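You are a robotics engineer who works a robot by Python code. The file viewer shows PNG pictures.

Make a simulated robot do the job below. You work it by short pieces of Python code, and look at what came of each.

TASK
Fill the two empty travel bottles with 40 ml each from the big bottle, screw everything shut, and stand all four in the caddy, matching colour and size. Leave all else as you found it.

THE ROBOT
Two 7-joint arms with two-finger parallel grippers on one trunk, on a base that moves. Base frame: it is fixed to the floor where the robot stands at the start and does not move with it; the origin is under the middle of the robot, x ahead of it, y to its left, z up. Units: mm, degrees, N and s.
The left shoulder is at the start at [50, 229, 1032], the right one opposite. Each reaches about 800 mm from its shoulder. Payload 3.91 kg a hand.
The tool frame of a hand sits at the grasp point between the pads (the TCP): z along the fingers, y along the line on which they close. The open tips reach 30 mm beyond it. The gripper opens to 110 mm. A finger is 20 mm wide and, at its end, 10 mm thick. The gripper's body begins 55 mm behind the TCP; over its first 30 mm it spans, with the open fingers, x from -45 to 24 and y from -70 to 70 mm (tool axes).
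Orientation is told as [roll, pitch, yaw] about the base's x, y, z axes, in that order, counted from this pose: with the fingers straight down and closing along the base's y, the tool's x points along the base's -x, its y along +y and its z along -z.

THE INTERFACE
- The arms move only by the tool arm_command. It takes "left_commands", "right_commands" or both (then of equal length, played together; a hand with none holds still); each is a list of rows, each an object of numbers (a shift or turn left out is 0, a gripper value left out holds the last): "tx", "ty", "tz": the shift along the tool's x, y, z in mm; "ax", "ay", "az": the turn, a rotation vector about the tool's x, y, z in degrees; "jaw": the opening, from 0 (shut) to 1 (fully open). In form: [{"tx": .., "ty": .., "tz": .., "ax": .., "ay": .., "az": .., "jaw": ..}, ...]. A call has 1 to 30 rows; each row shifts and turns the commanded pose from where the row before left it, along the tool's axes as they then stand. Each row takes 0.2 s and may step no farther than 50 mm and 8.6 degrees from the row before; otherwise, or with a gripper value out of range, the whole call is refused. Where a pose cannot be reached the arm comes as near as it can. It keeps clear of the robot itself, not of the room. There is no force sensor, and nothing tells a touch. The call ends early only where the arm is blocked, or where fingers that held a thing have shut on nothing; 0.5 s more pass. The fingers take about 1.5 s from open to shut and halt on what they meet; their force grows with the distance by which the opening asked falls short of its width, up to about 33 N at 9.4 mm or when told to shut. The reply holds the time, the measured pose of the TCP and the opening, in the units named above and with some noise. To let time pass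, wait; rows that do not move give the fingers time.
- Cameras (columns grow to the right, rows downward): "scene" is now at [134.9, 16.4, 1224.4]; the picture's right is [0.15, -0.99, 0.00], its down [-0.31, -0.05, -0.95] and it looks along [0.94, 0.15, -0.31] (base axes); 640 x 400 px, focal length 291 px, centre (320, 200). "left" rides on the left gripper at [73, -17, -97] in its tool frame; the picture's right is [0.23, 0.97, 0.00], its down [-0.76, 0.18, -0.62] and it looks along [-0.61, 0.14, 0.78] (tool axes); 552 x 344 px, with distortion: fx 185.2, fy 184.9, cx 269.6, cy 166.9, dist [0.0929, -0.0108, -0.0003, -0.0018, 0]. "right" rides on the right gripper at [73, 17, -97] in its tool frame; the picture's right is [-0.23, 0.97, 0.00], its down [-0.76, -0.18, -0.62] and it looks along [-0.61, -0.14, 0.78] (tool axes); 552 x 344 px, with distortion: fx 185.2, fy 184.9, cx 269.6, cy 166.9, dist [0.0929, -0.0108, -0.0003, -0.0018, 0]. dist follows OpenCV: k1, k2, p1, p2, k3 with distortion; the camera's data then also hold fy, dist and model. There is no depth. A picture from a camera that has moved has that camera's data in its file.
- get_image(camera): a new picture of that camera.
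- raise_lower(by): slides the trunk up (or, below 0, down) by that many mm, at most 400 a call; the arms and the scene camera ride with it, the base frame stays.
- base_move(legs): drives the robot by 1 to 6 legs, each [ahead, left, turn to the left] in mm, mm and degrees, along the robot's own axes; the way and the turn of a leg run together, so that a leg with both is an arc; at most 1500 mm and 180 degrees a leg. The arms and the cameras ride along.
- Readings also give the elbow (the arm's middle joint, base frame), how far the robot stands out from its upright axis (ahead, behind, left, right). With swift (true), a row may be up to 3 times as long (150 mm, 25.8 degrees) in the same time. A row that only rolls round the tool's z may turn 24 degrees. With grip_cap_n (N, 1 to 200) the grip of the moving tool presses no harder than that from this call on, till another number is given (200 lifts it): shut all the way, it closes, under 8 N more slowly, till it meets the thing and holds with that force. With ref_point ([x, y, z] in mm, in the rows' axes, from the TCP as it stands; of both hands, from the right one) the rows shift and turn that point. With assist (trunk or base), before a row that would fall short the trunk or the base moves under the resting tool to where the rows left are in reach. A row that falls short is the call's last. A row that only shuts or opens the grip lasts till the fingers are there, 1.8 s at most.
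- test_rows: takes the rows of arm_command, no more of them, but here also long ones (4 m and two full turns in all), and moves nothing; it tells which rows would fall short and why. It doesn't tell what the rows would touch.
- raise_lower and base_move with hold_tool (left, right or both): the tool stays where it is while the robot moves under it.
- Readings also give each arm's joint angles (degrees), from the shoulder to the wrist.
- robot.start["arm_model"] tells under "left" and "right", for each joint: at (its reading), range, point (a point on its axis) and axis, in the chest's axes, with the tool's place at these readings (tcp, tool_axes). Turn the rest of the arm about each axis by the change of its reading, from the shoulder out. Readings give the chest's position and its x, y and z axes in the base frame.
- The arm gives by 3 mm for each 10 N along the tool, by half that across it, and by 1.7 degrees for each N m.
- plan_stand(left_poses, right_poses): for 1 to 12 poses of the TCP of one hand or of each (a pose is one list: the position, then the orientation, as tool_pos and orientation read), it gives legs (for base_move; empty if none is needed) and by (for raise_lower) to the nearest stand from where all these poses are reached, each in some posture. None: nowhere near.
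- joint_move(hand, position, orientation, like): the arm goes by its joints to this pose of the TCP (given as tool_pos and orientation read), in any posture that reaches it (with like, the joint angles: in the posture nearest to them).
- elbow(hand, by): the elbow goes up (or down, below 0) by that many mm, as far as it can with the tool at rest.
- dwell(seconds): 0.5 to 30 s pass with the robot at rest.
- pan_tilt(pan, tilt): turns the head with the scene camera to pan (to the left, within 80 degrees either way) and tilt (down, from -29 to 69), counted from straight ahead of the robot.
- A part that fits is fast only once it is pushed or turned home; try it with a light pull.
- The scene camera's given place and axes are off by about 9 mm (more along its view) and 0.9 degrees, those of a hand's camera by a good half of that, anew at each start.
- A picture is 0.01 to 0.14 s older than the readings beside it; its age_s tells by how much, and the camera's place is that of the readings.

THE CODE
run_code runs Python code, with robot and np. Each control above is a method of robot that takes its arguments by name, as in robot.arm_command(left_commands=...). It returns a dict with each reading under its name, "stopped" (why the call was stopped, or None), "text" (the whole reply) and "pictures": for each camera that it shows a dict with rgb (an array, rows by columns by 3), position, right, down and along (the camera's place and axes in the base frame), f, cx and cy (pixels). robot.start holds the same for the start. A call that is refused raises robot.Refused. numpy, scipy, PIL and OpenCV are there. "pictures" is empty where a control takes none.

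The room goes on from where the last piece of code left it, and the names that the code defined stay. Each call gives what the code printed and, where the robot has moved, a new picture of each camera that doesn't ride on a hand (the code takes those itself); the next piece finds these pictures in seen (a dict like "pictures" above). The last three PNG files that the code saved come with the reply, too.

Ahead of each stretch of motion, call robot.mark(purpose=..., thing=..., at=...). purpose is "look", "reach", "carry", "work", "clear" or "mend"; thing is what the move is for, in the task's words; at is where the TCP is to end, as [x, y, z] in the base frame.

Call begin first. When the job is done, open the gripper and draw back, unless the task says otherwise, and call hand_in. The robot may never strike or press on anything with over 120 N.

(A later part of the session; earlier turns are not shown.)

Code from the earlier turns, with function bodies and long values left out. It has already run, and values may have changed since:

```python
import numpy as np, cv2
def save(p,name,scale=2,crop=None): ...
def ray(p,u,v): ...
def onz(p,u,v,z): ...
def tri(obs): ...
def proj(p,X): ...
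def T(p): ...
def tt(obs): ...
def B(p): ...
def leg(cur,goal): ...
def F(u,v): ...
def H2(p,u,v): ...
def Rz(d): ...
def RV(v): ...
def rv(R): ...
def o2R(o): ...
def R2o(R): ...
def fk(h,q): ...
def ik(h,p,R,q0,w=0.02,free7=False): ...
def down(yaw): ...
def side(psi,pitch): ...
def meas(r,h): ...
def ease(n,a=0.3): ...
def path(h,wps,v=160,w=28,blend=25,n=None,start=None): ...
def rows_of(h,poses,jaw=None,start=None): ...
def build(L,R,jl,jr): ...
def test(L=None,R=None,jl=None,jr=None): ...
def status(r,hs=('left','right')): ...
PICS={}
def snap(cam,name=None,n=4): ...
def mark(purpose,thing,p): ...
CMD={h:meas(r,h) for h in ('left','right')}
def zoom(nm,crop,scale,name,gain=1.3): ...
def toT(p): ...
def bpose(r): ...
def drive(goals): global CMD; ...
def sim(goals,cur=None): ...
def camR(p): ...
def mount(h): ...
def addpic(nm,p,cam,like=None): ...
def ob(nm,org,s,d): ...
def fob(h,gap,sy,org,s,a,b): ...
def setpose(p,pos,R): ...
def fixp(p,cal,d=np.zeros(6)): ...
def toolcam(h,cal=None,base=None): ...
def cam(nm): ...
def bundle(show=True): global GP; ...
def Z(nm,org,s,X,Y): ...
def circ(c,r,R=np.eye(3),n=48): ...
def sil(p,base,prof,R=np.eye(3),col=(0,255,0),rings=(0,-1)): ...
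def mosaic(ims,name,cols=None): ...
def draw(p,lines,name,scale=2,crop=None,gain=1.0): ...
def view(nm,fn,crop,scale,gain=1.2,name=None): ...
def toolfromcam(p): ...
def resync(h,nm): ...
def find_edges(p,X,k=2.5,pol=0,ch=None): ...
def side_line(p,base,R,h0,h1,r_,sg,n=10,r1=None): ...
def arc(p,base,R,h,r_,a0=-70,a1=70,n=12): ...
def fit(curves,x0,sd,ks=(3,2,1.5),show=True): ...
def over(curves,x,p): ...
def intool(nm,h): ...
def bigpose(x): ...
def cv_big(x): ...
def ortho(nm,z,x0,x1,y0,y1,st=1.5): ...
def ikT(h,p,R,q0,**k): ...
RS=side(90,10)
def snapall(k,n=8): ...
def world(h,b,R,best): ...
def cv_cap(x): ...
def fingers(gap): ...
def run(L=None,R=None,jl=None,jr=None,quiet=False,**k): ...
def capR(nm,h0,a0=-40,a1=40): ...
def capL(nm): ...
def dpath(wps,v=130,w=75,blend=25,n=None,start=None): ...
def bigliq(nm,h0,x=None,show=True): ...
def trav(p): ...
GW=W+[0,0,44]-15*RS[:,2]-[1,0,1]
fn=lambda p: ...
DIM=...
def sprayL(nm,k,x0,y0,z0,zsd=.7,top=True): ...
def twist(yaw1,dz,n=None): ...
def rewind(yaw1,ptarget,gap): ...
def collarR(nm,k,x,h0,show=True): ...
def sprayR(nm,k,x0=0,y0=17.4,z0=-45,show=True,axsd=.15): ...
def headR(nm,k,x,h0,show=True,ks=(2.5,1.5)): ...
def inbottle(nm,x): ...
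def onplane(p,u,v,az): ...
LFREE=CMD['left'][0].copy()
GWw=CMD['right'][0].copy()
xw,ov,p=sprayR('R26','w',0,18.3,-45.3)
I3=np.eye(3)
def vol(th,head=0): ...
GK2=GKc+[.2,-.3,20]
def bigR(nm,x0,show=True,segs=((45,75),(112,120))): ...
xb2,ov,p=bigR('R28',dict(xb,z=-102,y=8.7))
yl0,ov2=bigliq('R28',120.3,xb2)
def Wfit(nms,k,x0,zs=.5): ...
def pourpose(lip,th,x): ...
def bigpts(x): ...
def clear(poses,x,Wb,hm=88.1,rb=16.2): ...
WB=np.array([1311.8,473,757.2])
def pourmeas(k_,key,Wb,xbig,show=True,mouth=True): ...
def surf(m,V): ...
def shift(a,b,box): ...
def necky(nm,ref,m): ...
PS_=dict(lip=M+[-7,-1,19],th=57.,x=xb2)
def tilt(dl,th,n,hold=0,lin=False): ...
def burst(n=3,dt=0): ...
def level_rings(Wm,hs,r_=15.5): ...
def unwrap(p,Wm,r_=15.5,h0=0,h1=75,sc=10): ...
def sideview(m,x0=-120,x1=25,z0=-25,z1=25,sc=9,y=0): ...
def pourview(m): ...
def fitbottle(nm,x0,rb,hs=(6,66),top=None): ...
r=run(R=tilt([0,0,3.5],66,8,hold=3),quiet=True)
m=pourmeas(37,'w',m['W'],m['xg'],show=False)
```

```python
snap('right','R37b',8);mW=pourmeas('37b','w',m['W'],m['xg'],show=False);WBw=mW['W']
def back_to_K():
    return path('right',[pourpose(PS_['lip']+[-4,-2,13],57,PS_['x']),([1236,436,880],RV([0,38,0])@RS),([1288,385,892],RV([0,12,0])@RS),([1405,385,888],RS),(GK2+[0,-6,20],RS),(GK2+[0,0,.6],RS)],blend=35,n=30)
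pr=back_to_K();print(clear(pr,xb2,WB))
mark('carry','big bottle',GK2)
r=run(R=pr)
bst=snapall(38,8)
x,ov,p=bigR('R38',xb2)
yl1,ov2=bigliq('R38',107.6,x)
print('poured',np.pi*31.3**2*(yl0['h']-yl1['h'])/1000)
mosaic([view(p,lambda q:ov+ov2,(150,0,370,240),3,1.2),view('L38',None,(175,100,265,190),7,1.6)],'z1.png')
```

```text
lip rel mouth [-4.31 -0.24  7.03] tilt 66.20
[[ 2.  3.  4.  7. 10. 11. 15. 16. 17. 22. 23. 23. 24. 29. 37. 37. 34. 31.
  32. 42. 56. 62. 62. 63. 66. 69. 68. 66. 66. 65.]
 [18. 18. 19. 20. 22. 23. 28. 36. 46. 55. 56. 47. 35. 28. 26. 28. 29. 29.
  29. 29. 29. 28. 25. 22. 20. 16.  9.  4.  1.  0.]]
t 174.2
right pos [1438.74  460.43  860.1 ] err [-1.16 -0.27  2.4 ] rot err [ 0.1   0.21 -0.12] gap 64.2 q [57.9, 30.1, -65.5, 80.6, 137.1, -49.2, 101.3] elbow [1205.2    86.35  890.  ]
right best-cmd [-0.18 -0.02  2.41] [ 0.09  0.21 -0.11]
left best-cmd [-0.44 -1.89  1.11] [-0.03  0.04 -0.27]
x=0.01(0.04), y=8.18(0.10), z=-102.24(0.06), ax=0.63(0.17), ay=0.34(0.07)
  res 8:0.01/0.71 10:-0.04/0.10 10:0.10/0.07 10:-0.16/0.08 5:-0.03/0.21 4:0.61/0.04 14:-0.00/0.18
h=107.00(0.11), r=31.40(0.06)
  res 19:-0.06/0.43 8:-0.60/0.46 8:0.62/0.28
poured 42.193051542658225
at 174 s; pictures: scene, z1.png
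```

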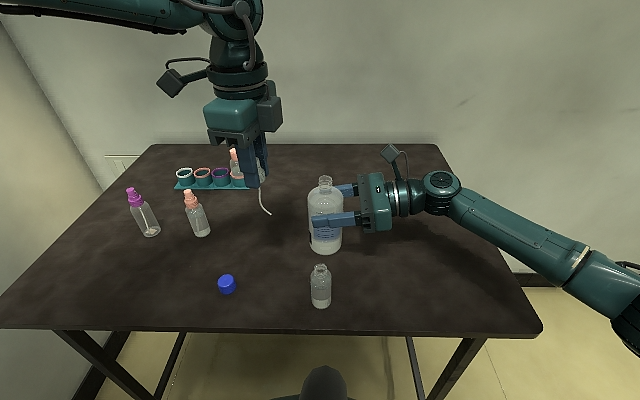

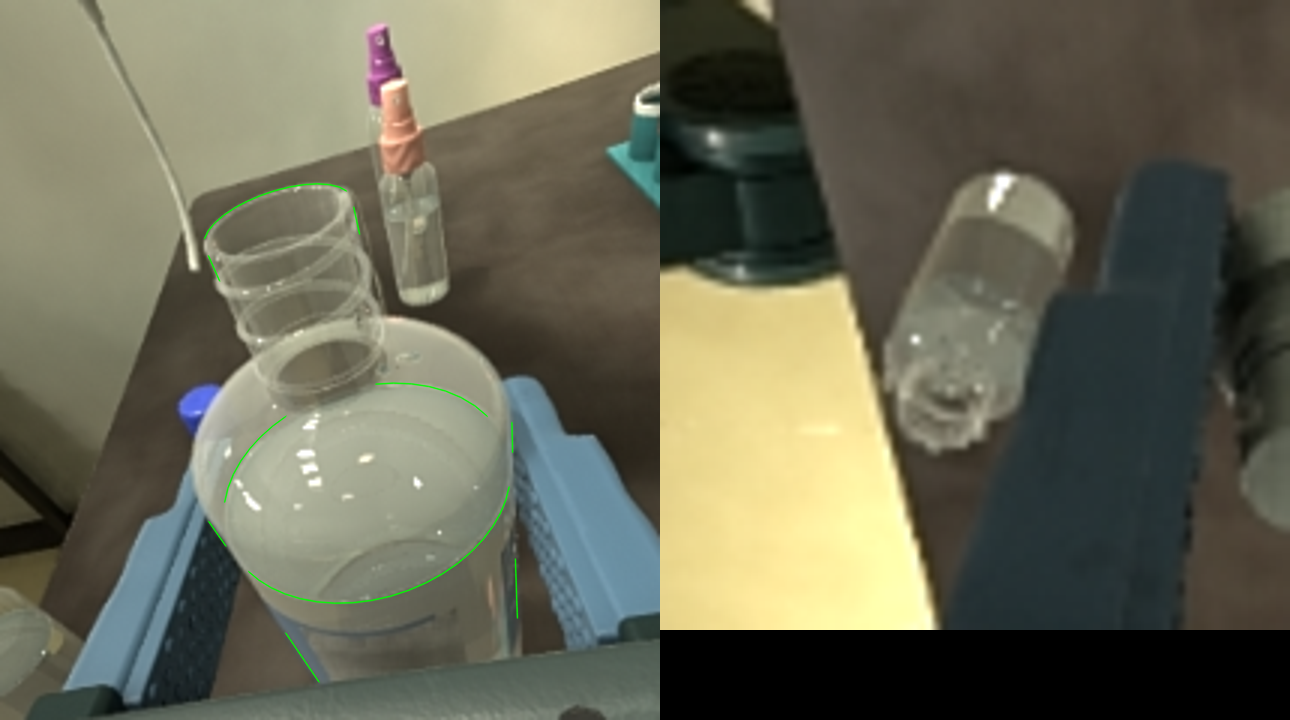

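```python
mark('reach','white travel bottle',GWw)
GK2now=CMD['right'][0].copy()
pr=[CMD['right']]+path('right',[(GK2+[0,-80,0],RS),(GW+[0,-72,14],RS),(GWw,RS)],v=95,blend=35)
pl=[CMD['left']]*4+dpath([(LFREE+[0,7,102],258)],n=len(pr)-4)
r=run(L=pl,R=pr,jr={0:86,9:54})
bst=snapall(39,8)
x,ov,p=sprayR('R39','w',0,18.3,-45)
mosaic([view(p,lambda q:ov,(175,0,335,215),4,1.3),view('L39',None,(205,55,335,205),5.5,1.5)],'z1.png')
```

```text
t 178.4
left pos [1310.7   477.81  974.2 ] err [-1.6  -0.69  3.01] rot err [-0.1   0.02 -0.4 ] gap 22.3 q [139.2, 13.6, -121.2, 103.3, -44.0, 69.4, 147.0] elbow [1198.16  741.65 1256.1 ]
right pos [1311.02  454.16  800.1 ] err [-0.38 -1.07 -1.5 ] rot err [0.   0.12 0.09] gap 54.0 q [43.9, 43.6, -69.7, 107.0, 133.1, -34.0, 98.4] elbow [1132.88   27.74  861.4 ]
right best-cmd [ 0.41 -1.13 -0.65] [0.08 0.13 0.17]
left best-cmd [-1.5  -1.26  2.96] [-0.07  0.04 -0.32]
x=1.07(0.06), y=17.88(0.27), z=-43.89(0.50), ax=-0.08(0.18), ay=-0.16(0.10), rb=16.15(0.02)
  res 12:0.00/0.09 8:-0.14/0.14 8:0.09/0.10 8:0.14/0.05 8:-0.09/0.09
at 178 s; pictures: scene, z1.png
```

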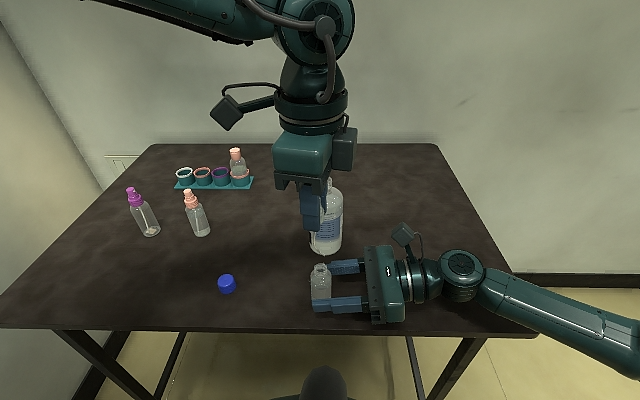

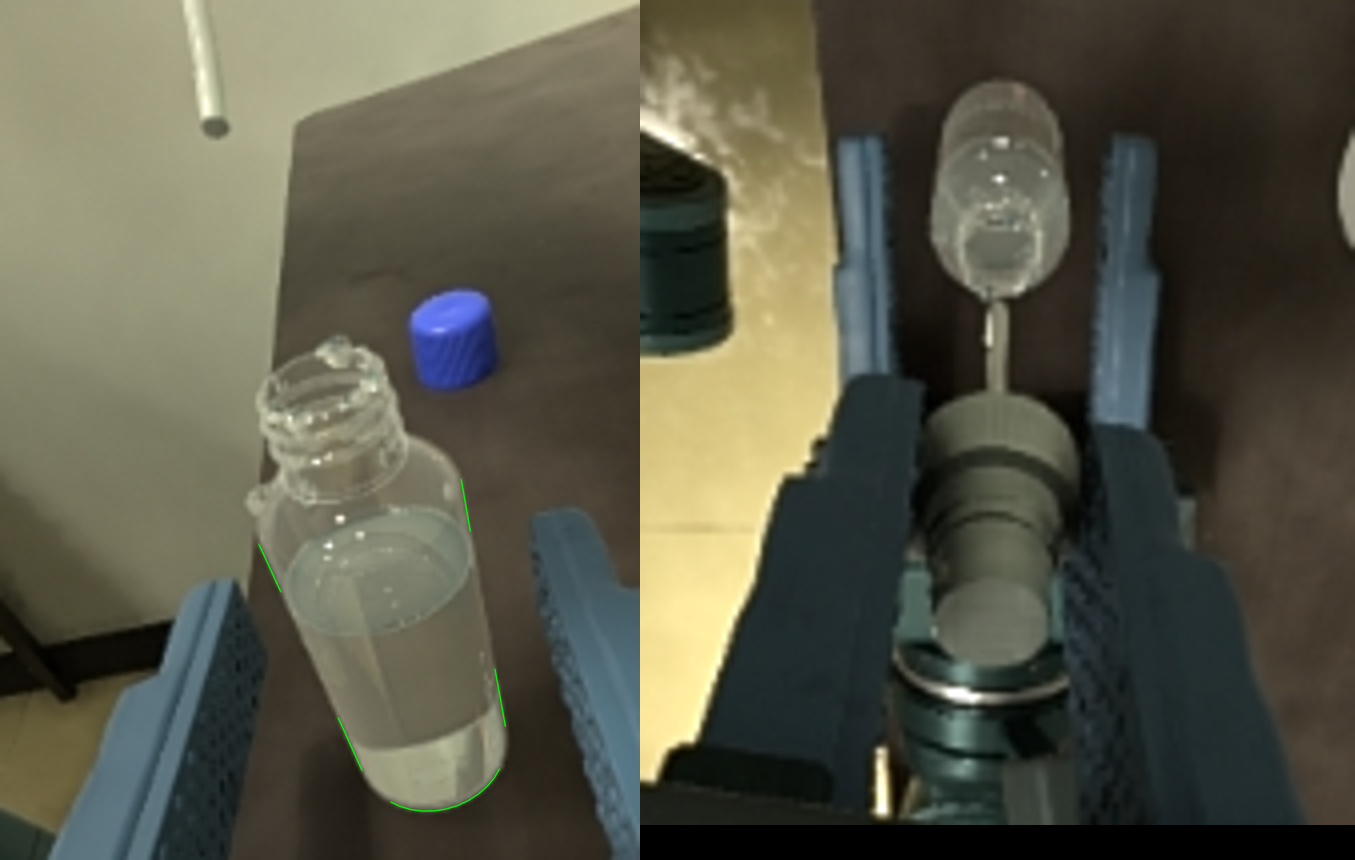

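```python
mark('carry','sprayer of the white travel bottle',LFREE)
o=np.array([.6,0,-1])
pr=[(CMD['right'][0]+[.7,0,0],RS)]*2
pl=[CMD['left']]*2+dpath([(LFREE+o+[0,6,80],258),(LFREE+o+[0,3.5,63],258),(LFREE+o+[0,0,50],258),(LFREE+o+[0,0,8],258)],v=35,blend=8)
r=run(L=pl,R=pr,jr={1:0})
bst=snapall(40,8)
xw2,ov,p=sprayR('R40','w',0,18,-44)
def sprayer_rel(nm,k,x,dz,show=True):
    p=inbottle(nm,x);d=DIM[k]
    def cv(y):
        b=np.array([y['x'],y['y'],y['z']])
        return [(p,side_line(p,b,I3,d['top']-10,d['top']-1.5,d['rh'],-1),0,1),(p,arc(p,b,I3,d['c0'],d['rc'],-50,15),0,1),(p,arc(p,b,I3,d['top'],d['rh']-.3,140,225),0,1)]
    y=fit(cv,dict(x=0,y=0,z=dz),dict(x=2,y=2,z=3),ks=(3,2,1.2),show=show);return y,over(cv,y,p),p
DIM['w'].update(c0=76.3,top=111.0)
for nm,xx,dz in (('R22',xw,2.9),('R24',xw,7.8)): sprayer_rel(nm,'w',xx,dz)
y,ov,p=sprayer_rel('R40','w',xw2,15.8)
sprayL('L24','w',0,0,-114.5,top=False);x,ovl,pl_=sprayL('L40','w',0,0,-114.5-(y['z']-7.8),top=False)
mosaic([view(p,lambda q:ov,(185,0,325,175),5,1.3),view(pl_,lambda q:ovl,(215,55,325,205),5.5,1.5)],'z1.png')
```

```text
t 182.3
left pos [1310.3   466.75  887.9 ] err [-2.6  -4.75 11.71] rot err [-1.43  0.   -0.3 ] gap 22.3 q [131.7, 9.3, -126.7, 107.2, -51.2, 56.2, 151.8] elbow [1228.57  719.25 1228.  ]
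right pos [1312.45  458.83  801.8 ] err [0.35 3.6  0.2 ] rot err [-0.49  0.4   0.06] gap 31.2 q [44.8, 43.2, -70.6, 106.8, 132.4, -33.5, 99.7] elbow [1136.67   31.6   869.3 ]
right best-cmd [-0.39  2.65  0.48] [-0.54  0.49  0.  ]
left best-cmd [-2.71 -5.21 12.17] [-1.45 -0.02 -0.25]
x=-0.09(0.09), y=18.24(0.34), z=-43.80(0.69), ax=0.21(0.31), ay=0.43(0.16), rb=16.15(0.02)
  res 12:-0.04/0.44 8:0.50/0.09 8:-0.22/0.18 8:-0.16/0.22 8:0.22/0.22
x=0.06(0.12), y=-2.31(0.32), z=3.13(0.08)
  res 10:0.09/0.47 10:0.15/0.74 12:-0.00/0.10
x=-0.92(0.07), y=-0.87(0.22), z=7.70(0.06)
  res 10:0.02/0.10 8:-0.06/0.49 12:0.03/0.36
x=0.79(0.47), y=0.51(1.91), z=16.45(0.95)
  res 4:-0.15/0.83 7:0.06/0.30 0
x=-0.54(0.31), y=1.11(0.12), z=-114.49(0.69), rb=16.25(0.13), rh=6.90(0.50)
  res 12:-0.08/0.23 8:-0.02/0.07 8:-0.12/0.30
x=4.30(0.43), y=2.57(0.18), z=-123.01(0.72), rb=18.13(0.21), rh=6.90(0.50)
  res 9:-0.12/0.63 8:0.02/0.57 6:-0.04/0.65
at 182 s; pictures: scene, z1.png
```

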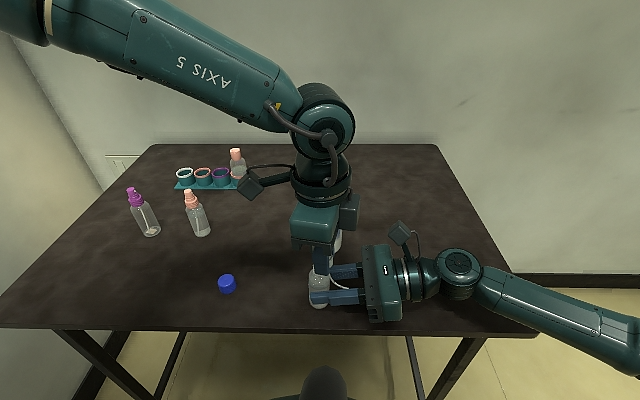

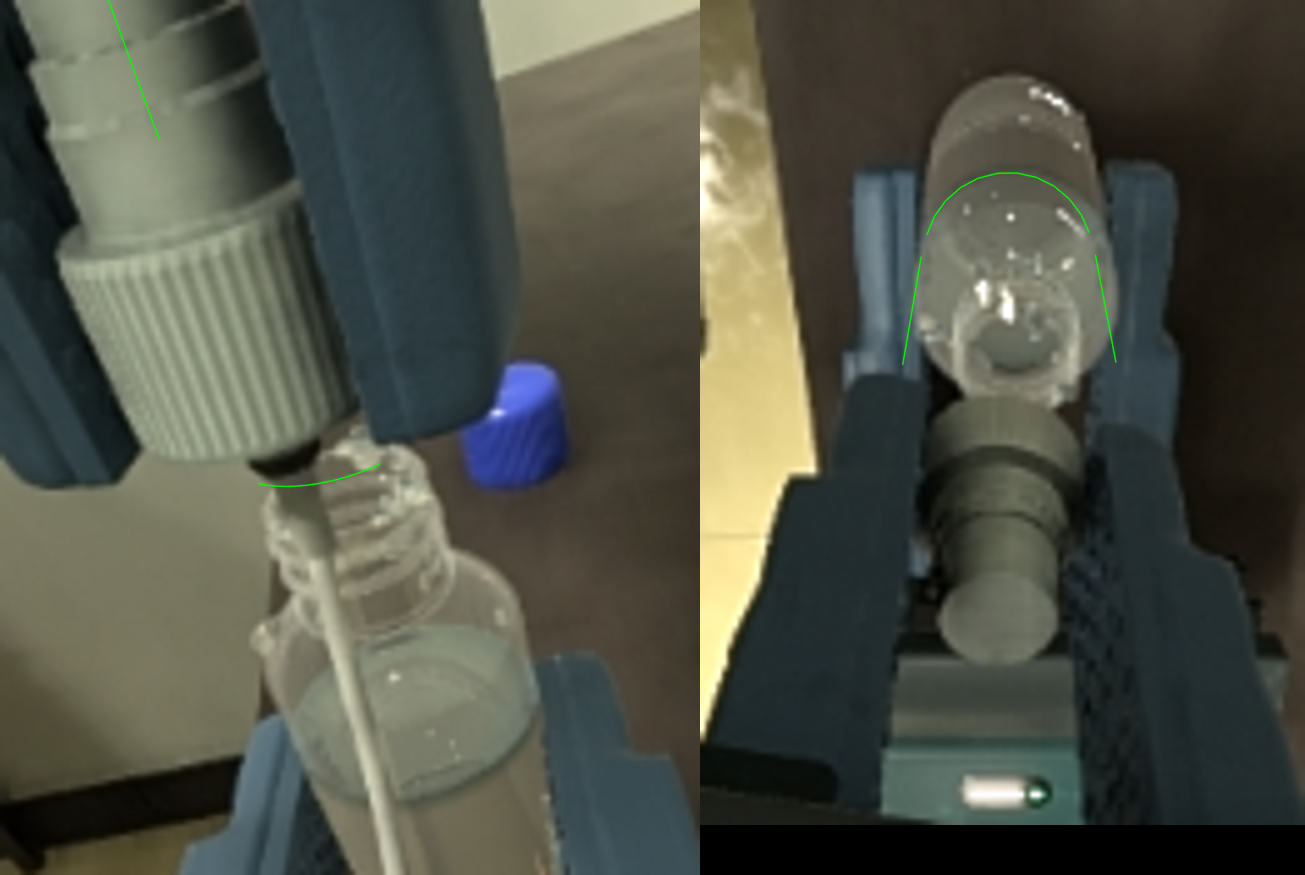

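```python
mark('mend','sprayer of the white travel bottle',LFREE+[0,12,90])
pl=dpath([(LFREE+[0,-7,24],258),(LFREE+[0,-6,60],258),(LFREE+[0,0,90],258),(LFREE+[.8,13,92],258)],v=45,blend=10)
r=run(L=pl)
bst=snapall(41,12)
xw2,ov,p=sprayR('R41','w',0,18,-44)
mosaic([view('R41',None,(175,0,335,215),3,1.3),view('L41',None,(225,55,315,205),4.3,1.5),view('S41',None,(295,205,350,315),8,1.5)],'z1.png')
mosaic([view('S28',None,(240,170,290,225),10,1.5),view('S25',None,(300,235,345,290),10,1.5)],'z2.png')
```

```text
t 184.7
left pos [1312.07  484.25  964.  ] err [-1.03 -0.25  2.81] rot err [ 0.   0.  -0.3] gap 22.3 q [138.5, 14.6, -122.1, 104.9, -45.4, 68.1, 147.2] elbow [1201.11  746.81 1251.3 ]
right best-cmd [ 0.7  -0.75  0.62] [0.02 0.15 0.15]
left best-cmd [-1.1  -1.09  2.04] [-0.04  0.03 -0.23]
x=0.15(0.07), y=18.03(0.31), z=-43.13(0.56), ax=0.04(0.15), ay=-0.18(0.12), rb=16.15(0.02)
  res 12:0.00/0.06 5:0.44/0.61 8:-0.06/0.16 8:-0.04/0.12 8:0.08/0.36
at 185 s; pictures: scene, z1.png, z2.png
```

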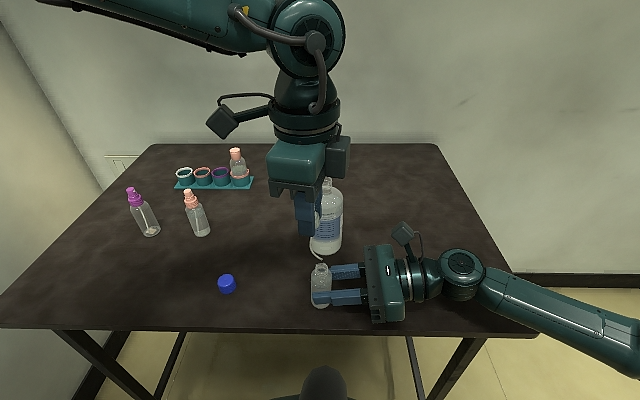

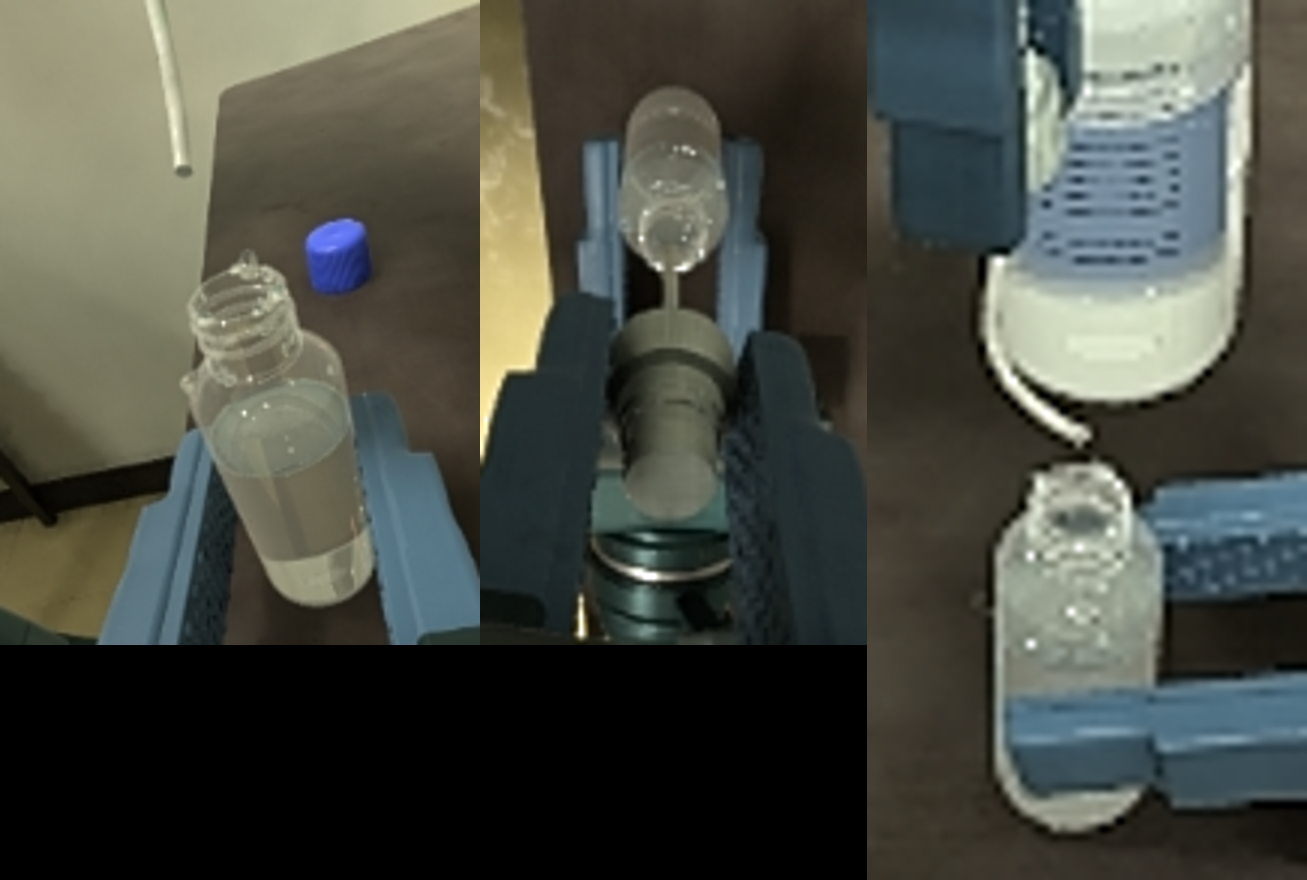

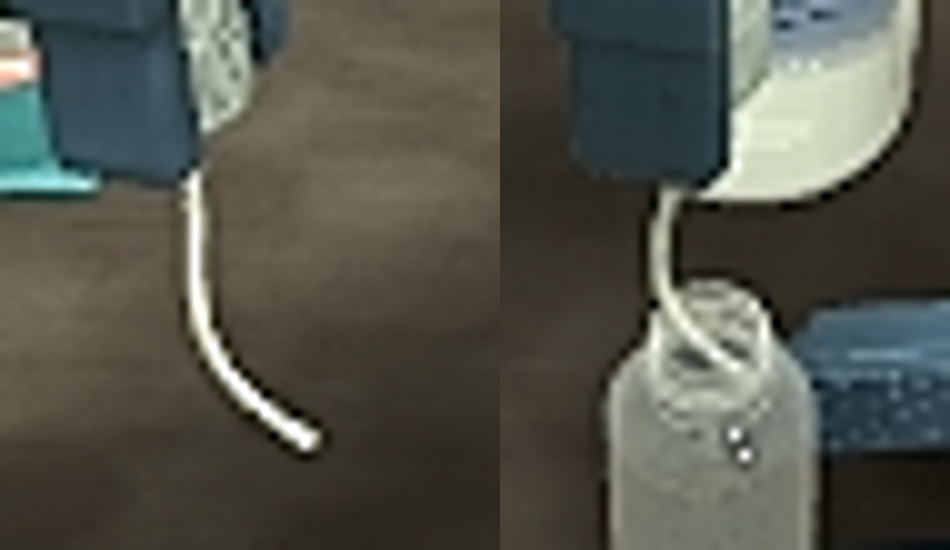

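```python
tip,res=tri([Z('S41',(295,205),8,1083-867,436),Z('R41',(175,0),3,183,171)])
t,Q=toolfromcam(PICS['R41']);b,R=bigpose(xw2);mouth=t+Q@(b+R[:,2]*88.1)
m2,res2=tri([Z('S41',(295,205),8,1079-867,502),(cam('R41'),*proj(cam('R41'),mouth)[0])])
print(tip,res,mouth,m2,res2,'tip-mouth',tip-m2,'tip-TCP',tip-bst['left'][0],'TCP-mouth',bst['left'][0]-mouth)
def onx(p,u,v,x): o,d=ray(p,u,v);return o+d*(x-o[0])/d[0]
tl=PICS['S28']['best']['left'][0]
print(np.array([onx(*Z('S28',(240,170),10,u,v),tl[0]+.3)-tl for u,v in [(193,185),(196,245),(199,305),(213,355),(245,395),(278,420),(311,439)]]))
```

```text
[1310.58  471.45  865.45] [0.5, 0.5] [1312.81  472.36  848.13] [1311.54  472.88  846.74] [1.5, 1.5] tip-mouth [-0.96 -1.43 18.71] tip-TCP [ -1.42 -11.96 -97.78] TCP-mouth [ -0.82  11.04 115.11]
[[  0.3    2.21 -46.39]
 [  0.3    3.49 -58.16]
 [  0.3    4.81 -70.33]
 [  0.3    4.07 -80.76]
 [  0.3    0.01 -89.25]
 [  0.3   -4.75 -94.62]
 [  0.3   -9.73 -98.72]]
at 185 s; pictures: none, as the robot has not moved
```

```python
A0=CMD['left'][0]+[.8,-10.8,-18]   # commanded TCP on the bottle's axis with the tip at the mouth's height
pl=dpath([(A0+[0,12,3],258),(A0+[0,11.5,-1],258),(A0+[0,8.5,-5.5],258),(A0+[0,5,-10.5],258),(A0+[0,2.5,-17],258)],v=22,blend=3)
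r=run(L=pl)
bst=snapall(42,4)
mosaic([view('R42',None,(175,0,335,215),3,1.3),view('L42',None,(225,55,315,205),4.3,1.5),view('S42',None,(295,235,350,315),8,1.5)],'z1.png')
```

```text
t 186.9
left pos [1311.51  476.61  928.2 ] err [-2.39  0.41  2.01] rot err [-0.2   0.04 -0.2 ] gap 22.3 q [135.4, 12.1, -124.0, 106.0, -48.1, 63.2, 149.4] elbow [1208.08  732.15 1244.  ]
right best-cmd [ 0.69 -0.69  0.63] [0.03 0.14 0.1 ]
left best-cmd [-1.75  0.02  1.92] [-0.13 -0.01 -0.24]
at 187 s; pictures: scene, z1.png
```

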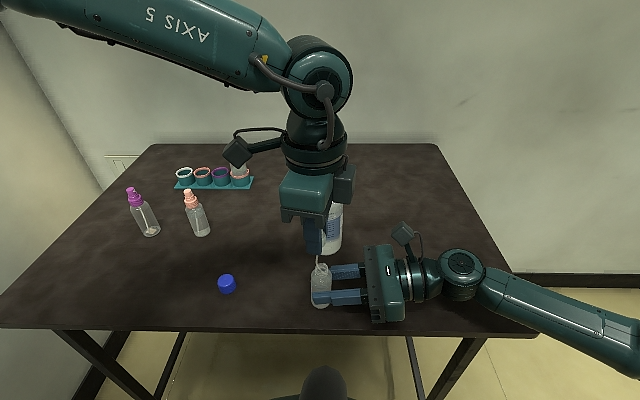

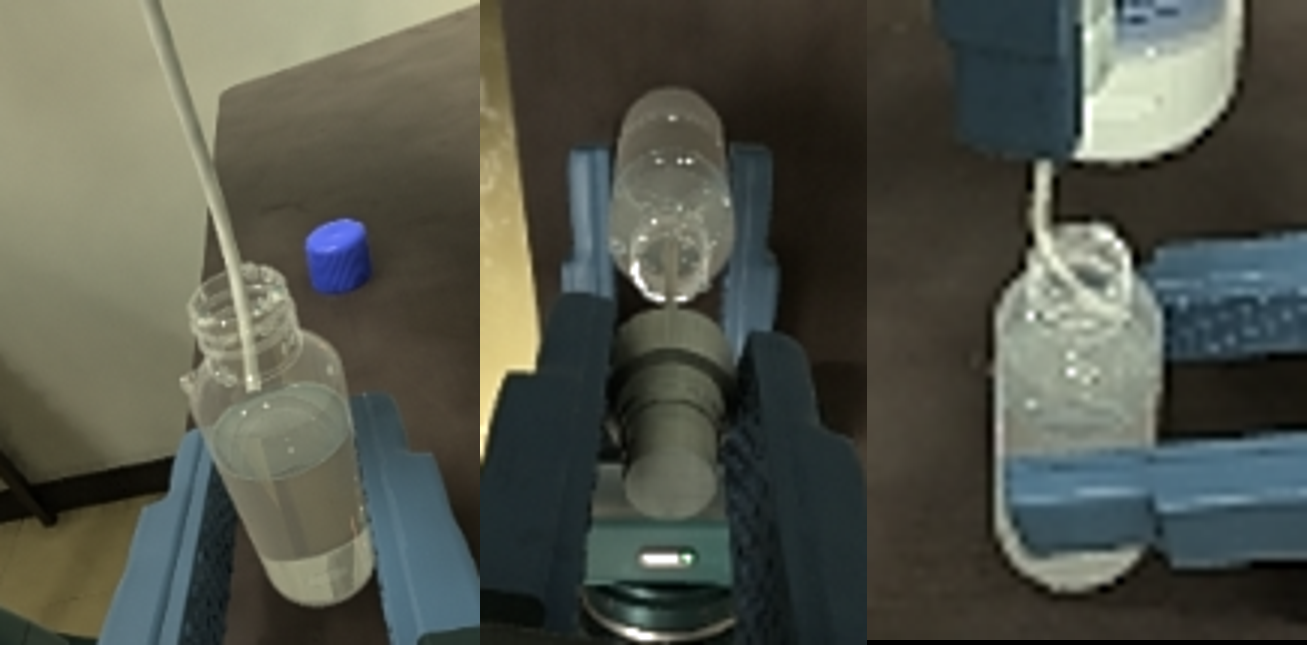

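```python
mark('carry','sprayer of the white travel bottle',LFREE)
c_=CMD['left'][0];A1=np.array([c_[0]+.5,c_[1]-3.7,876.5])
r=run(L=dpath([(np.array([A1[0],A1[1],c_[2]-12]),258),(A1,258)],v=35,blend=6))
bst=snapall(43,8)
def collar_rel(nm,k,x,dz,show=True):
    p=inbottle(nm,x);d=DIM[k]
    def cv(y):
        b=np.array([y['x'],y['y'],y['z']])
        return [(p,side_line(p,b,I3,d['top']-9,d['top']-1.5,d['rh'],-1),0,1),(p,side_line(p,b,I3,d['c0']+1,d['c0']+12,d['rc'],-1),0,1),(p,arc(p,b,I3,d['top'],d['rh']-.3,140,225),0,1)]
    y=fit(cv,dict(x=0,y=0,z=dz),dict(x=2,y=.01,z=3),ks=(3,2,1.2),show=show);return y,over(cv,y,p),p
collar_rel('R22','w',xw,2.9);collar_rel('R24','w',xw,7.8)
xw2=dict(xw2,z=-44.3,y=18.3,x=0.05,ay=-.05)
y,ov,p=collar_rel('R43','w',xw2,16)
sprayL('L24','w',0,0,-114.5,top=False);x,ovl,pl_=sprayL('L43','w',0,0,-114.5-(y['z']-7.8),top=False)
mosaic([view(p,lambda q:ov,(185,0,325,175),5,1.3),view(pl_,lambda q:ovl,(215,55,325,205),5.5,1.5)],'z1.png')
```

```text
t 188.8
left pos [1312.02  472.46  878.2 ] err [-2.38 -0.04  1.7 ] rot err [-0.17  0.14 -0.2 ] gap 22.3 q [131.0, 9.0, -127.6, 107.3, -52.4, 56.3, 152.3] elbow [1230.54  716.11 1224.7 ]
right best-cmd [ 0.7  -0.74  0.53] [0.08 0.16 0.2 ]
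left best-cmd [-2.59 -0.54  2.01] [-0.15  0.15 -0.24]
x=-0.50(0.05), y=-0.00(0.01), z=2.64(0.03)
  res 10:0.06/0.56 10:0.04/0.09 12:-0.00/0.13
x=-1.20(0.04), y=-0.00(0.01), z=7.56(0.04)
  res 10:-0.12/0.11 10:0.13/0.09 12:0.03/0.38
x=0.82(0.06), y=-0.00(0.01), z=16.01(3.00)
  res 10:-0.37/0.18 10:0.68/0.08 0
x=-0.54(0.31), y=1.11(0.12), z=-114.49(0.69), rb=16.25(0.13), rh=6.90(0.50)
  res 12:-0.08/0.23 8:-0.02/0.07 8:-0.12/0.30
x=0.34(0.39), y=-0.73(0.12), z=-122.67(0.70), rb=16.52(0.16), rh=6.90(0.50)
  res 11:0.24/0.78 7:0.10/0.70 8:-0.04/0.24
at 189 s; pictures: scene, z1.png
```

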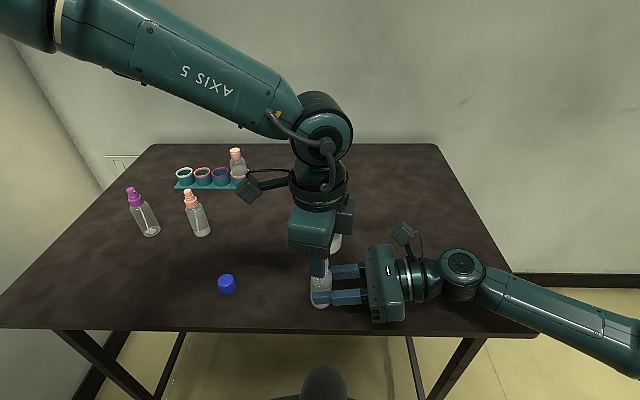

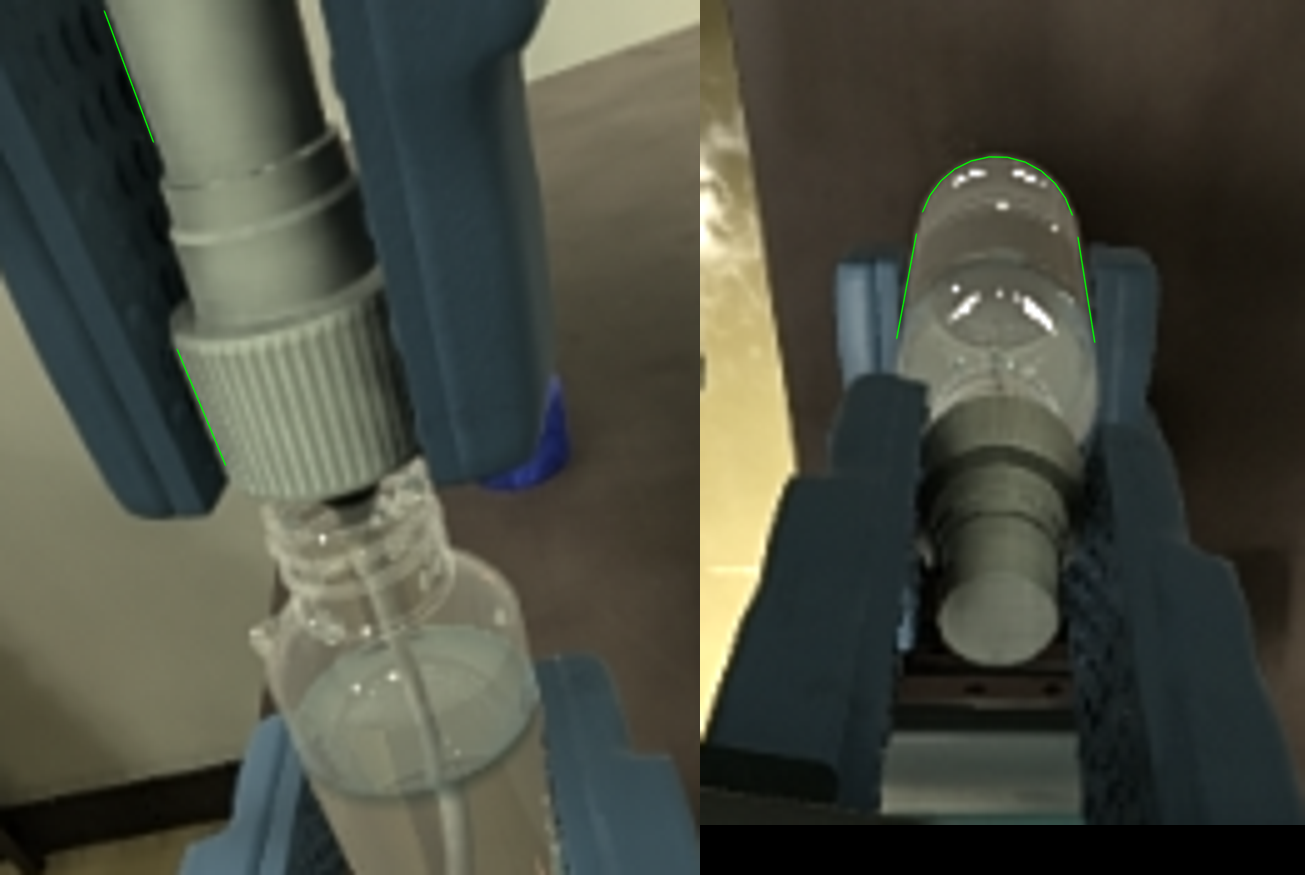

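```python
A2=A1+[-1.2,-.2,-11.3]
mark('work','screw the white travel bottle shut',A2)
r=run(L=dpath([(A1+[-1.2,-.2,-3],258),(A2,258)],n=5,blend=2))
bst=snapall(44,4);h,o=headR('R44','w',xw2,116.3)
im0=view(intool('R44','right'),lambda q:o,(195,0,325,215),4,1.3)
if bst['left'][0][2]-A2[2]<4.5:
    r=run(L=twist(-68,-2.6))
    bst=snapall(45,8);h,o=headR('R45','w',xw2,114)
    mosaic([im0,view(intool('R45','right'),lambda q:o,(195,0,325,215),4,1.3)],'z1.png')
else: mosaic([im0],'z1.png')
```

```text
t 190.3
left pos [1311.45  472.27  873.3 ] err [-1.75 -0.03  8.1 ] rot err [-0.26 -0.25 -0.2 ] gap 22.3 q [130.7, 8.7, -128.1, 107.7, -53.2, 55.1, 153.0] elbow [1233.08  713.15 1221.3 ]
right best-cmd [ 0.2  -0.87  0.75] [0.28 0.25 0.09]
left best-cmd [-1.74 -0.53  7.07] [-0.24 -0.2  -0.21]
h=116.30(5.00)
  res 0
at 191 s; pictures: scene, z1.png
```

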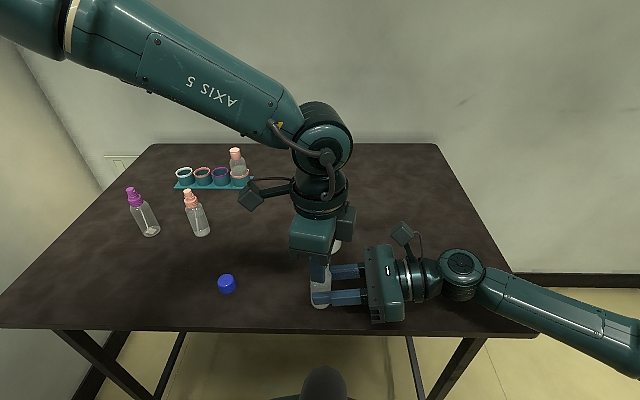

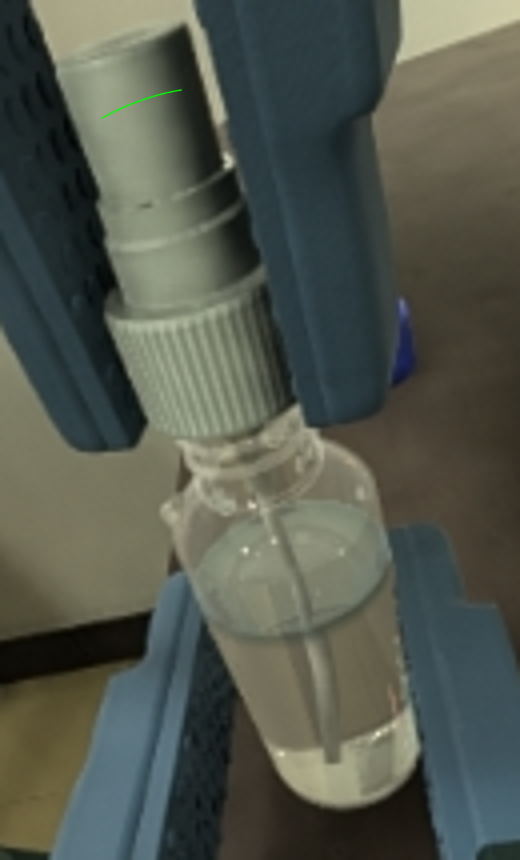

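```python
snapall(44,12)
def head_rel(nm,k,x,dz,show=True,x0=0):
    p=inbottle(nm,x);d=DIM[k]
    def cv(y):
        b=np.array([y['x'],y['y'],y['z']])
        return [(p,side_line(p,b,I3,d['top']-8,d['top']-1.5,d['rh'],s),0,1) for s in (1,-1)]+[(p,arc(p,b,I3,d['top'],d['rh']-.3,140,225),0,1)]
    y=fit(cv,dict(x=x0,y=0,z=dz),dict(x=2,y=4,z=3),ks=(2.5,2,1.2),show=show);return y,over(cv,y,p),p
head_rel('R21','w',xw,0);head_rel('R22','w',xw,2.9);ya,oa,pa=head_rel('R24','w',xw,7.8,x0=-1)
x44,_,_=sprayR('R44','w',0,18.2,-44)
y,ov,p=head_rel('R44','w',xw2,10.5,x0=-.7)
neck=[(circ([0,0,88.1],8.75),(255,0,0)),(circ([0,0,76],9.3),(255,0,0))]
mosaic([view(pa,lambda q:oa+neck,(200,5,305,140),6,1.3),view(p,lambda q:ov+neck,(200,0,305,135),6,1.3)],'z1.png')
x,ovl,pl_=sprayL('L44','w',0,0,-117,top=False)
mosaic([view('L24',None,(235,75,305,195),6,1.7),view('L44',None,(235,75,305,195),6,1.7),view('S24',None,(303,255,340,312),6,1.7),view('S44',None,(303,255,340,312),6,1.7)],'z2.png')
```

```text
right best-cmd [ 0.29 -0.35  0.19] [0.06 0.13 0.14]
left best-cmd [-1.55 -0.56  4.83] [-0.1  -0.14 -0.21]
x=-0.40(0.11), y=0.86(0.55), z=-0.45(0.13)
  res 7:0.04/0.19 10:0.03/0.22 12:-0.00/0.10
x=-0.30(0.09), y=-0.94(0.61), z=2.84(0.13)
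  res 10:0.00/0.06 10:0.11/0.51 12:0.00/0.11
x=-1.09(0.08), y=-0.24(0.40), z=7.60(0.08)
  res 10:-0.00/0.04 10:-0.01/0.11 12:0.03/0.38
x=-0.07(0.10), y=18.60(0.36), z=-45.73(0.87), ax=0.31(0.45), ay=0.28(0.18), rb=16.15(0.02)
  res 12:-0.01/0.26 8:0.77/0.23 8:-0.22/0.15 8:-0.18/0.05 8:0.20/0.15
x=-0.93(0.35), y=5.23(1.47), z=10.52(3.00)
  res 2:0.18/0.50 10:0.05/0.28 0
x=1.99(0.32), y=0.57(0.11), z=-116.91(0.71), rb=16.75(0.13), rh=6.90(0.50)
  res 12:-0.07/0.19 8:-0.01/0.13 8:-0.05/0.19
at 192 s; pictures: z1.png, z2.png
```

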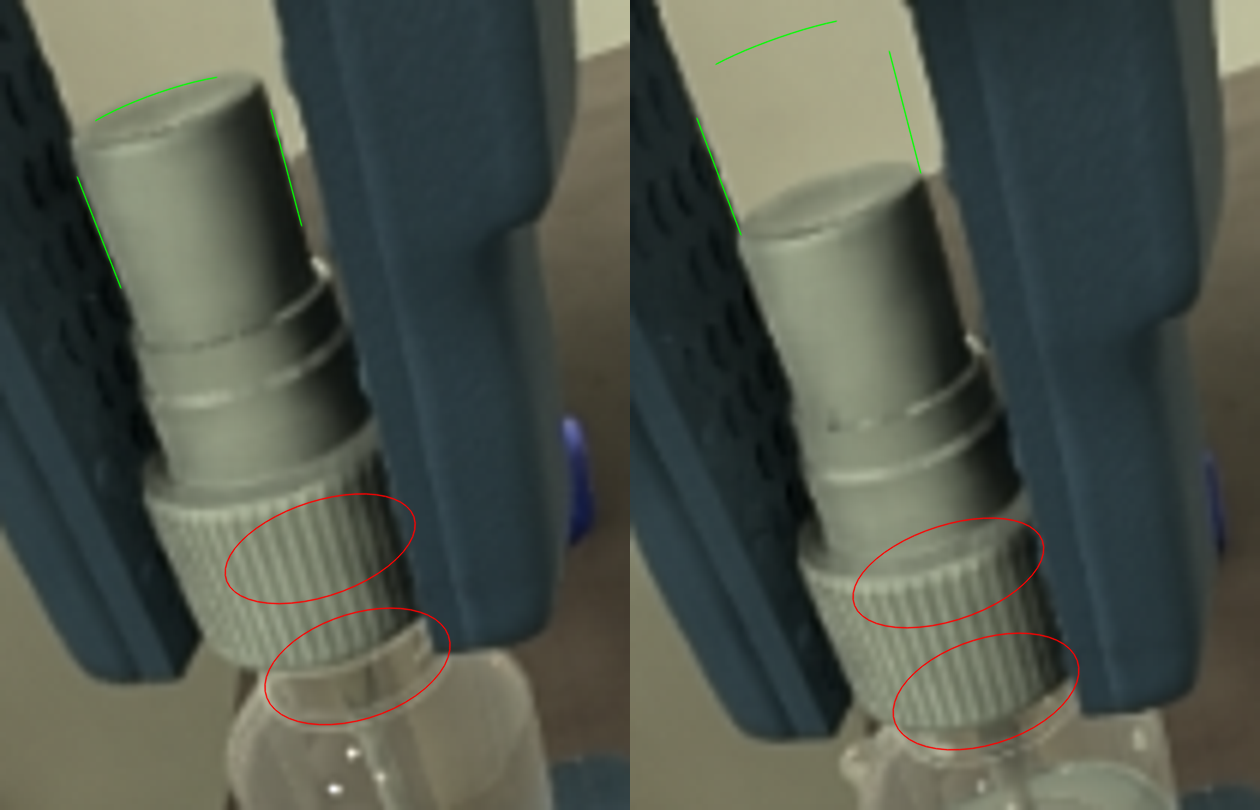

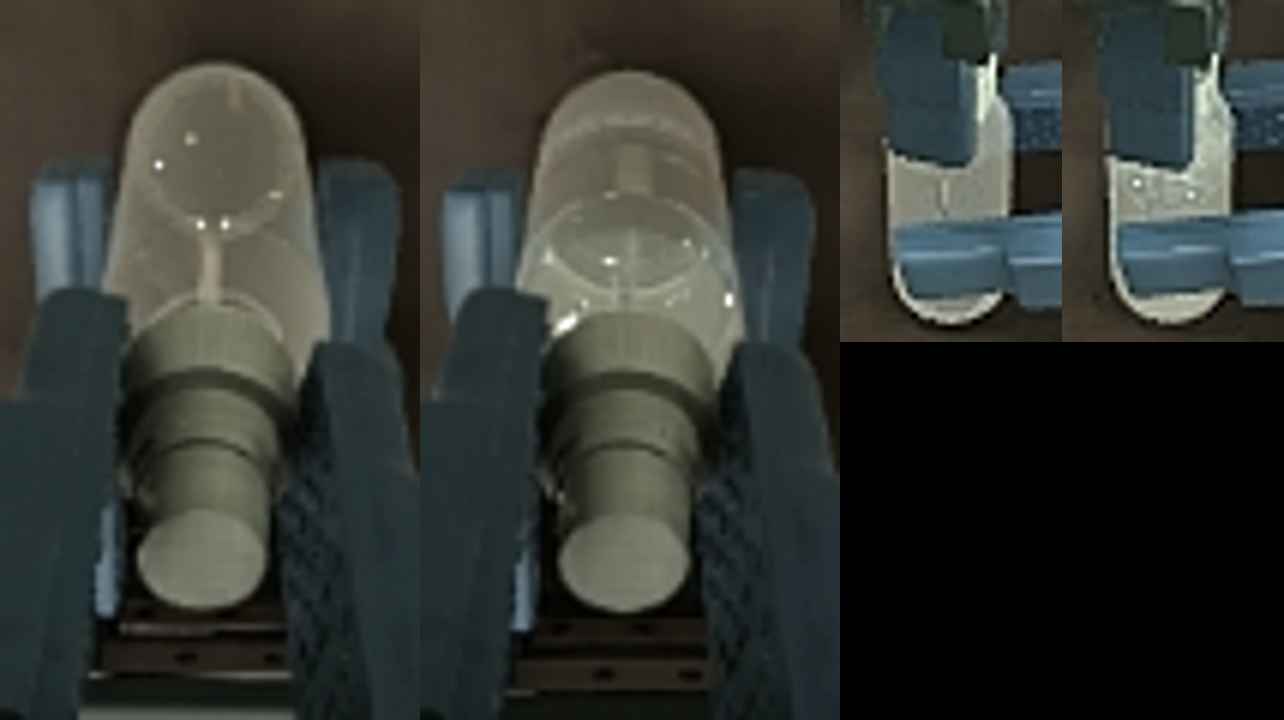

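```python
x44,_,_=sprayR('R44','w',0,18.2,-45,axsd=.05);h,o=headR('R44','w',x44,116.5)
r=run(L=twist(-68,-1.0))
bst=snapall(45,8);x45,ov,_=sprayR('R45','w',0,18.2,-45,axsd=.05);h,o=headR('R45','w',x45,h-2.9)
mosaic([view(intool('R45','right'),lambda q:o+ov,(195,0,325,215),4,1.3),view('L45',None,(225,75,315,195),6,1.7)],'z1.png')
```

```text
x=-0.06(0.09), y=18.63(0.35), z=-45.47(0.62), ax=0.02(0.05), ay=0.21(0.15), rb=16.15(0.02)
  res 12:-0.01/0.25 8:0.79/0.22 8:-0.22/0.10 8:-0.20/0.08 8:0.25/0.18
h=115.84(0.04)
  res 12:0.01/0.23
t 196.7
left pos [1311.54  472.62  864.4 ] err [-1.66  0.32  0.2 ] rot err [ 0.17 -0.15 -0.3 ] gap 22.3 q [101.6, 20.1, -98.1, 107.7, -80.9, 83.1, -159.9] elbow [1284.75  767.68 1088.6 ]
right best-cmd [-0.02  0.48  2.02] [-0.09  0.08  0.13]
left best-cmd [-1.33 -0.72  0.13] [ 0.21 -0.13 -0.24]
x=-0.08(0.09), y=18.88(0.35), z=-45.93(0.62), ax=0.01(0.05), ay=0.34(0.14), rb=16.15(0.02)
  res 12:-0.04/0.33 8:0.75/0.27 8:-0.22/0.16 8:-0.17/0.10 8:0.18/0.12
h=113.41(0.03)
  res 12:-0.00/0.11
at 197 s; pictures: scene, z1.png
```

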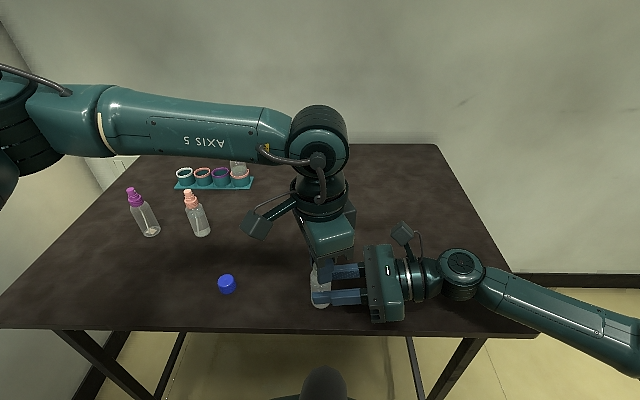

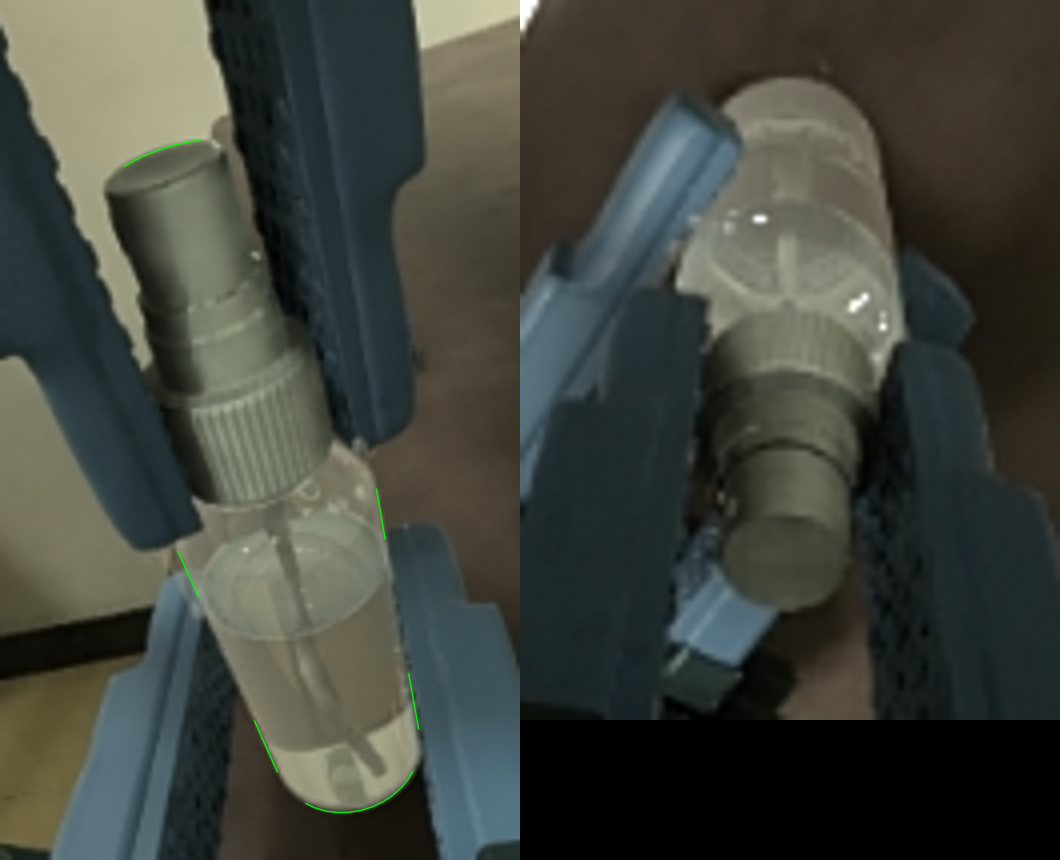

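```python
r=rewind(258,CMD['left'][0]+[0,.3,1.2],33)
bst=snapall(46,8);x46,ov,_=sprayR('R46','w',0,18.6,-45.5,axsd=2);h,o=headR('R46','w',x46,113.8)
sprayL('L46','w',0,0,-110,top=False)
im0=view(intool('R46','right'),lambda q:o+ov,(195,0,325,215),4,1.3)
r=run(L=twist(18,-2.1))
bst=snapall(47,8);x47,ov,_=sprayR('R47','w',0,18.6,-45.5,axsd=2)
mosaic([im0,view(intool('R47','right'),lambda q:ov,(195,0,325,215),4,1.3)],'z1.png')
mosaic([view(n_,None,(230,75,310,195),5.5,1.7) for n_ in ('L21','L46','L47')],'z2.png')
```

```text
t 201.8
left pos [1312.23  471.79  867.9 ] err [-0.97 -0.81  2.5 ] rot err [-0.27  0.16 -0.4 ] gap 22.3 q [129.2, 9.0, -127.7, 107.7, -54.6, 55.3, 153.5] elbow [1235.83  717.3  1218.9 ]
right best-cmd [ 0.32 -0.7   0.83] [-0.06  0.13  0.18]
left best-cmd [-0.75 -1.69  2.09] [-0.26  0.14 -0.39]
x=-0.10(0.06), y=18.83(0.27), z=-49.15(0.87), ax=2.83(0.57), ay=0.94(0.14), rb=16.15(0.02)
  res 12:-0.11/0.37 8:0.24/0.25 8:-0.04/0.11 8:0.03/0.04 8:-0.01/0.18
h=114.35(0.06)
  res 10:0.08/0.76
x=-1.25(0.31), y=-0.23(0.11), z=-110.04(0.70), rb=16.03(0.12), rh=6.90(0.50)
  res 12:-0.07/0.18 8:-0.00/0.13 8:-0.07/0.19
t 205.8
left pos [1312.55  471.79  865.8 ] err [-0.65 -0.81  2.5 ] rot err [0.  0.  0.8] gap 22.1 q [106.3, 19.4, -103.0, 107.5, -77.4, 78.5, -74.0] elbow [1277.75  765.93 1111.9 ]
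right best-cmd [0.36 0.03 0.41] [-0.14 -0.01 -0.76]
left best-cmd [-0.95 -0.89  2.42] [-0.06  0.01  0.83]
x=-0.07(0.06), y=18.60(0.29), z=-48.94(0.88), ax=3.06(0.59), ay=0.98(0.14), rb=16.15(0.02)
  res 12:-0.11/0.38 8:0.25/0.27 8:-0.05/0.12 8:0.01/0.05 6:0.04/0.21
at 206 s; pictures: scene, z1.png, z2.png
```

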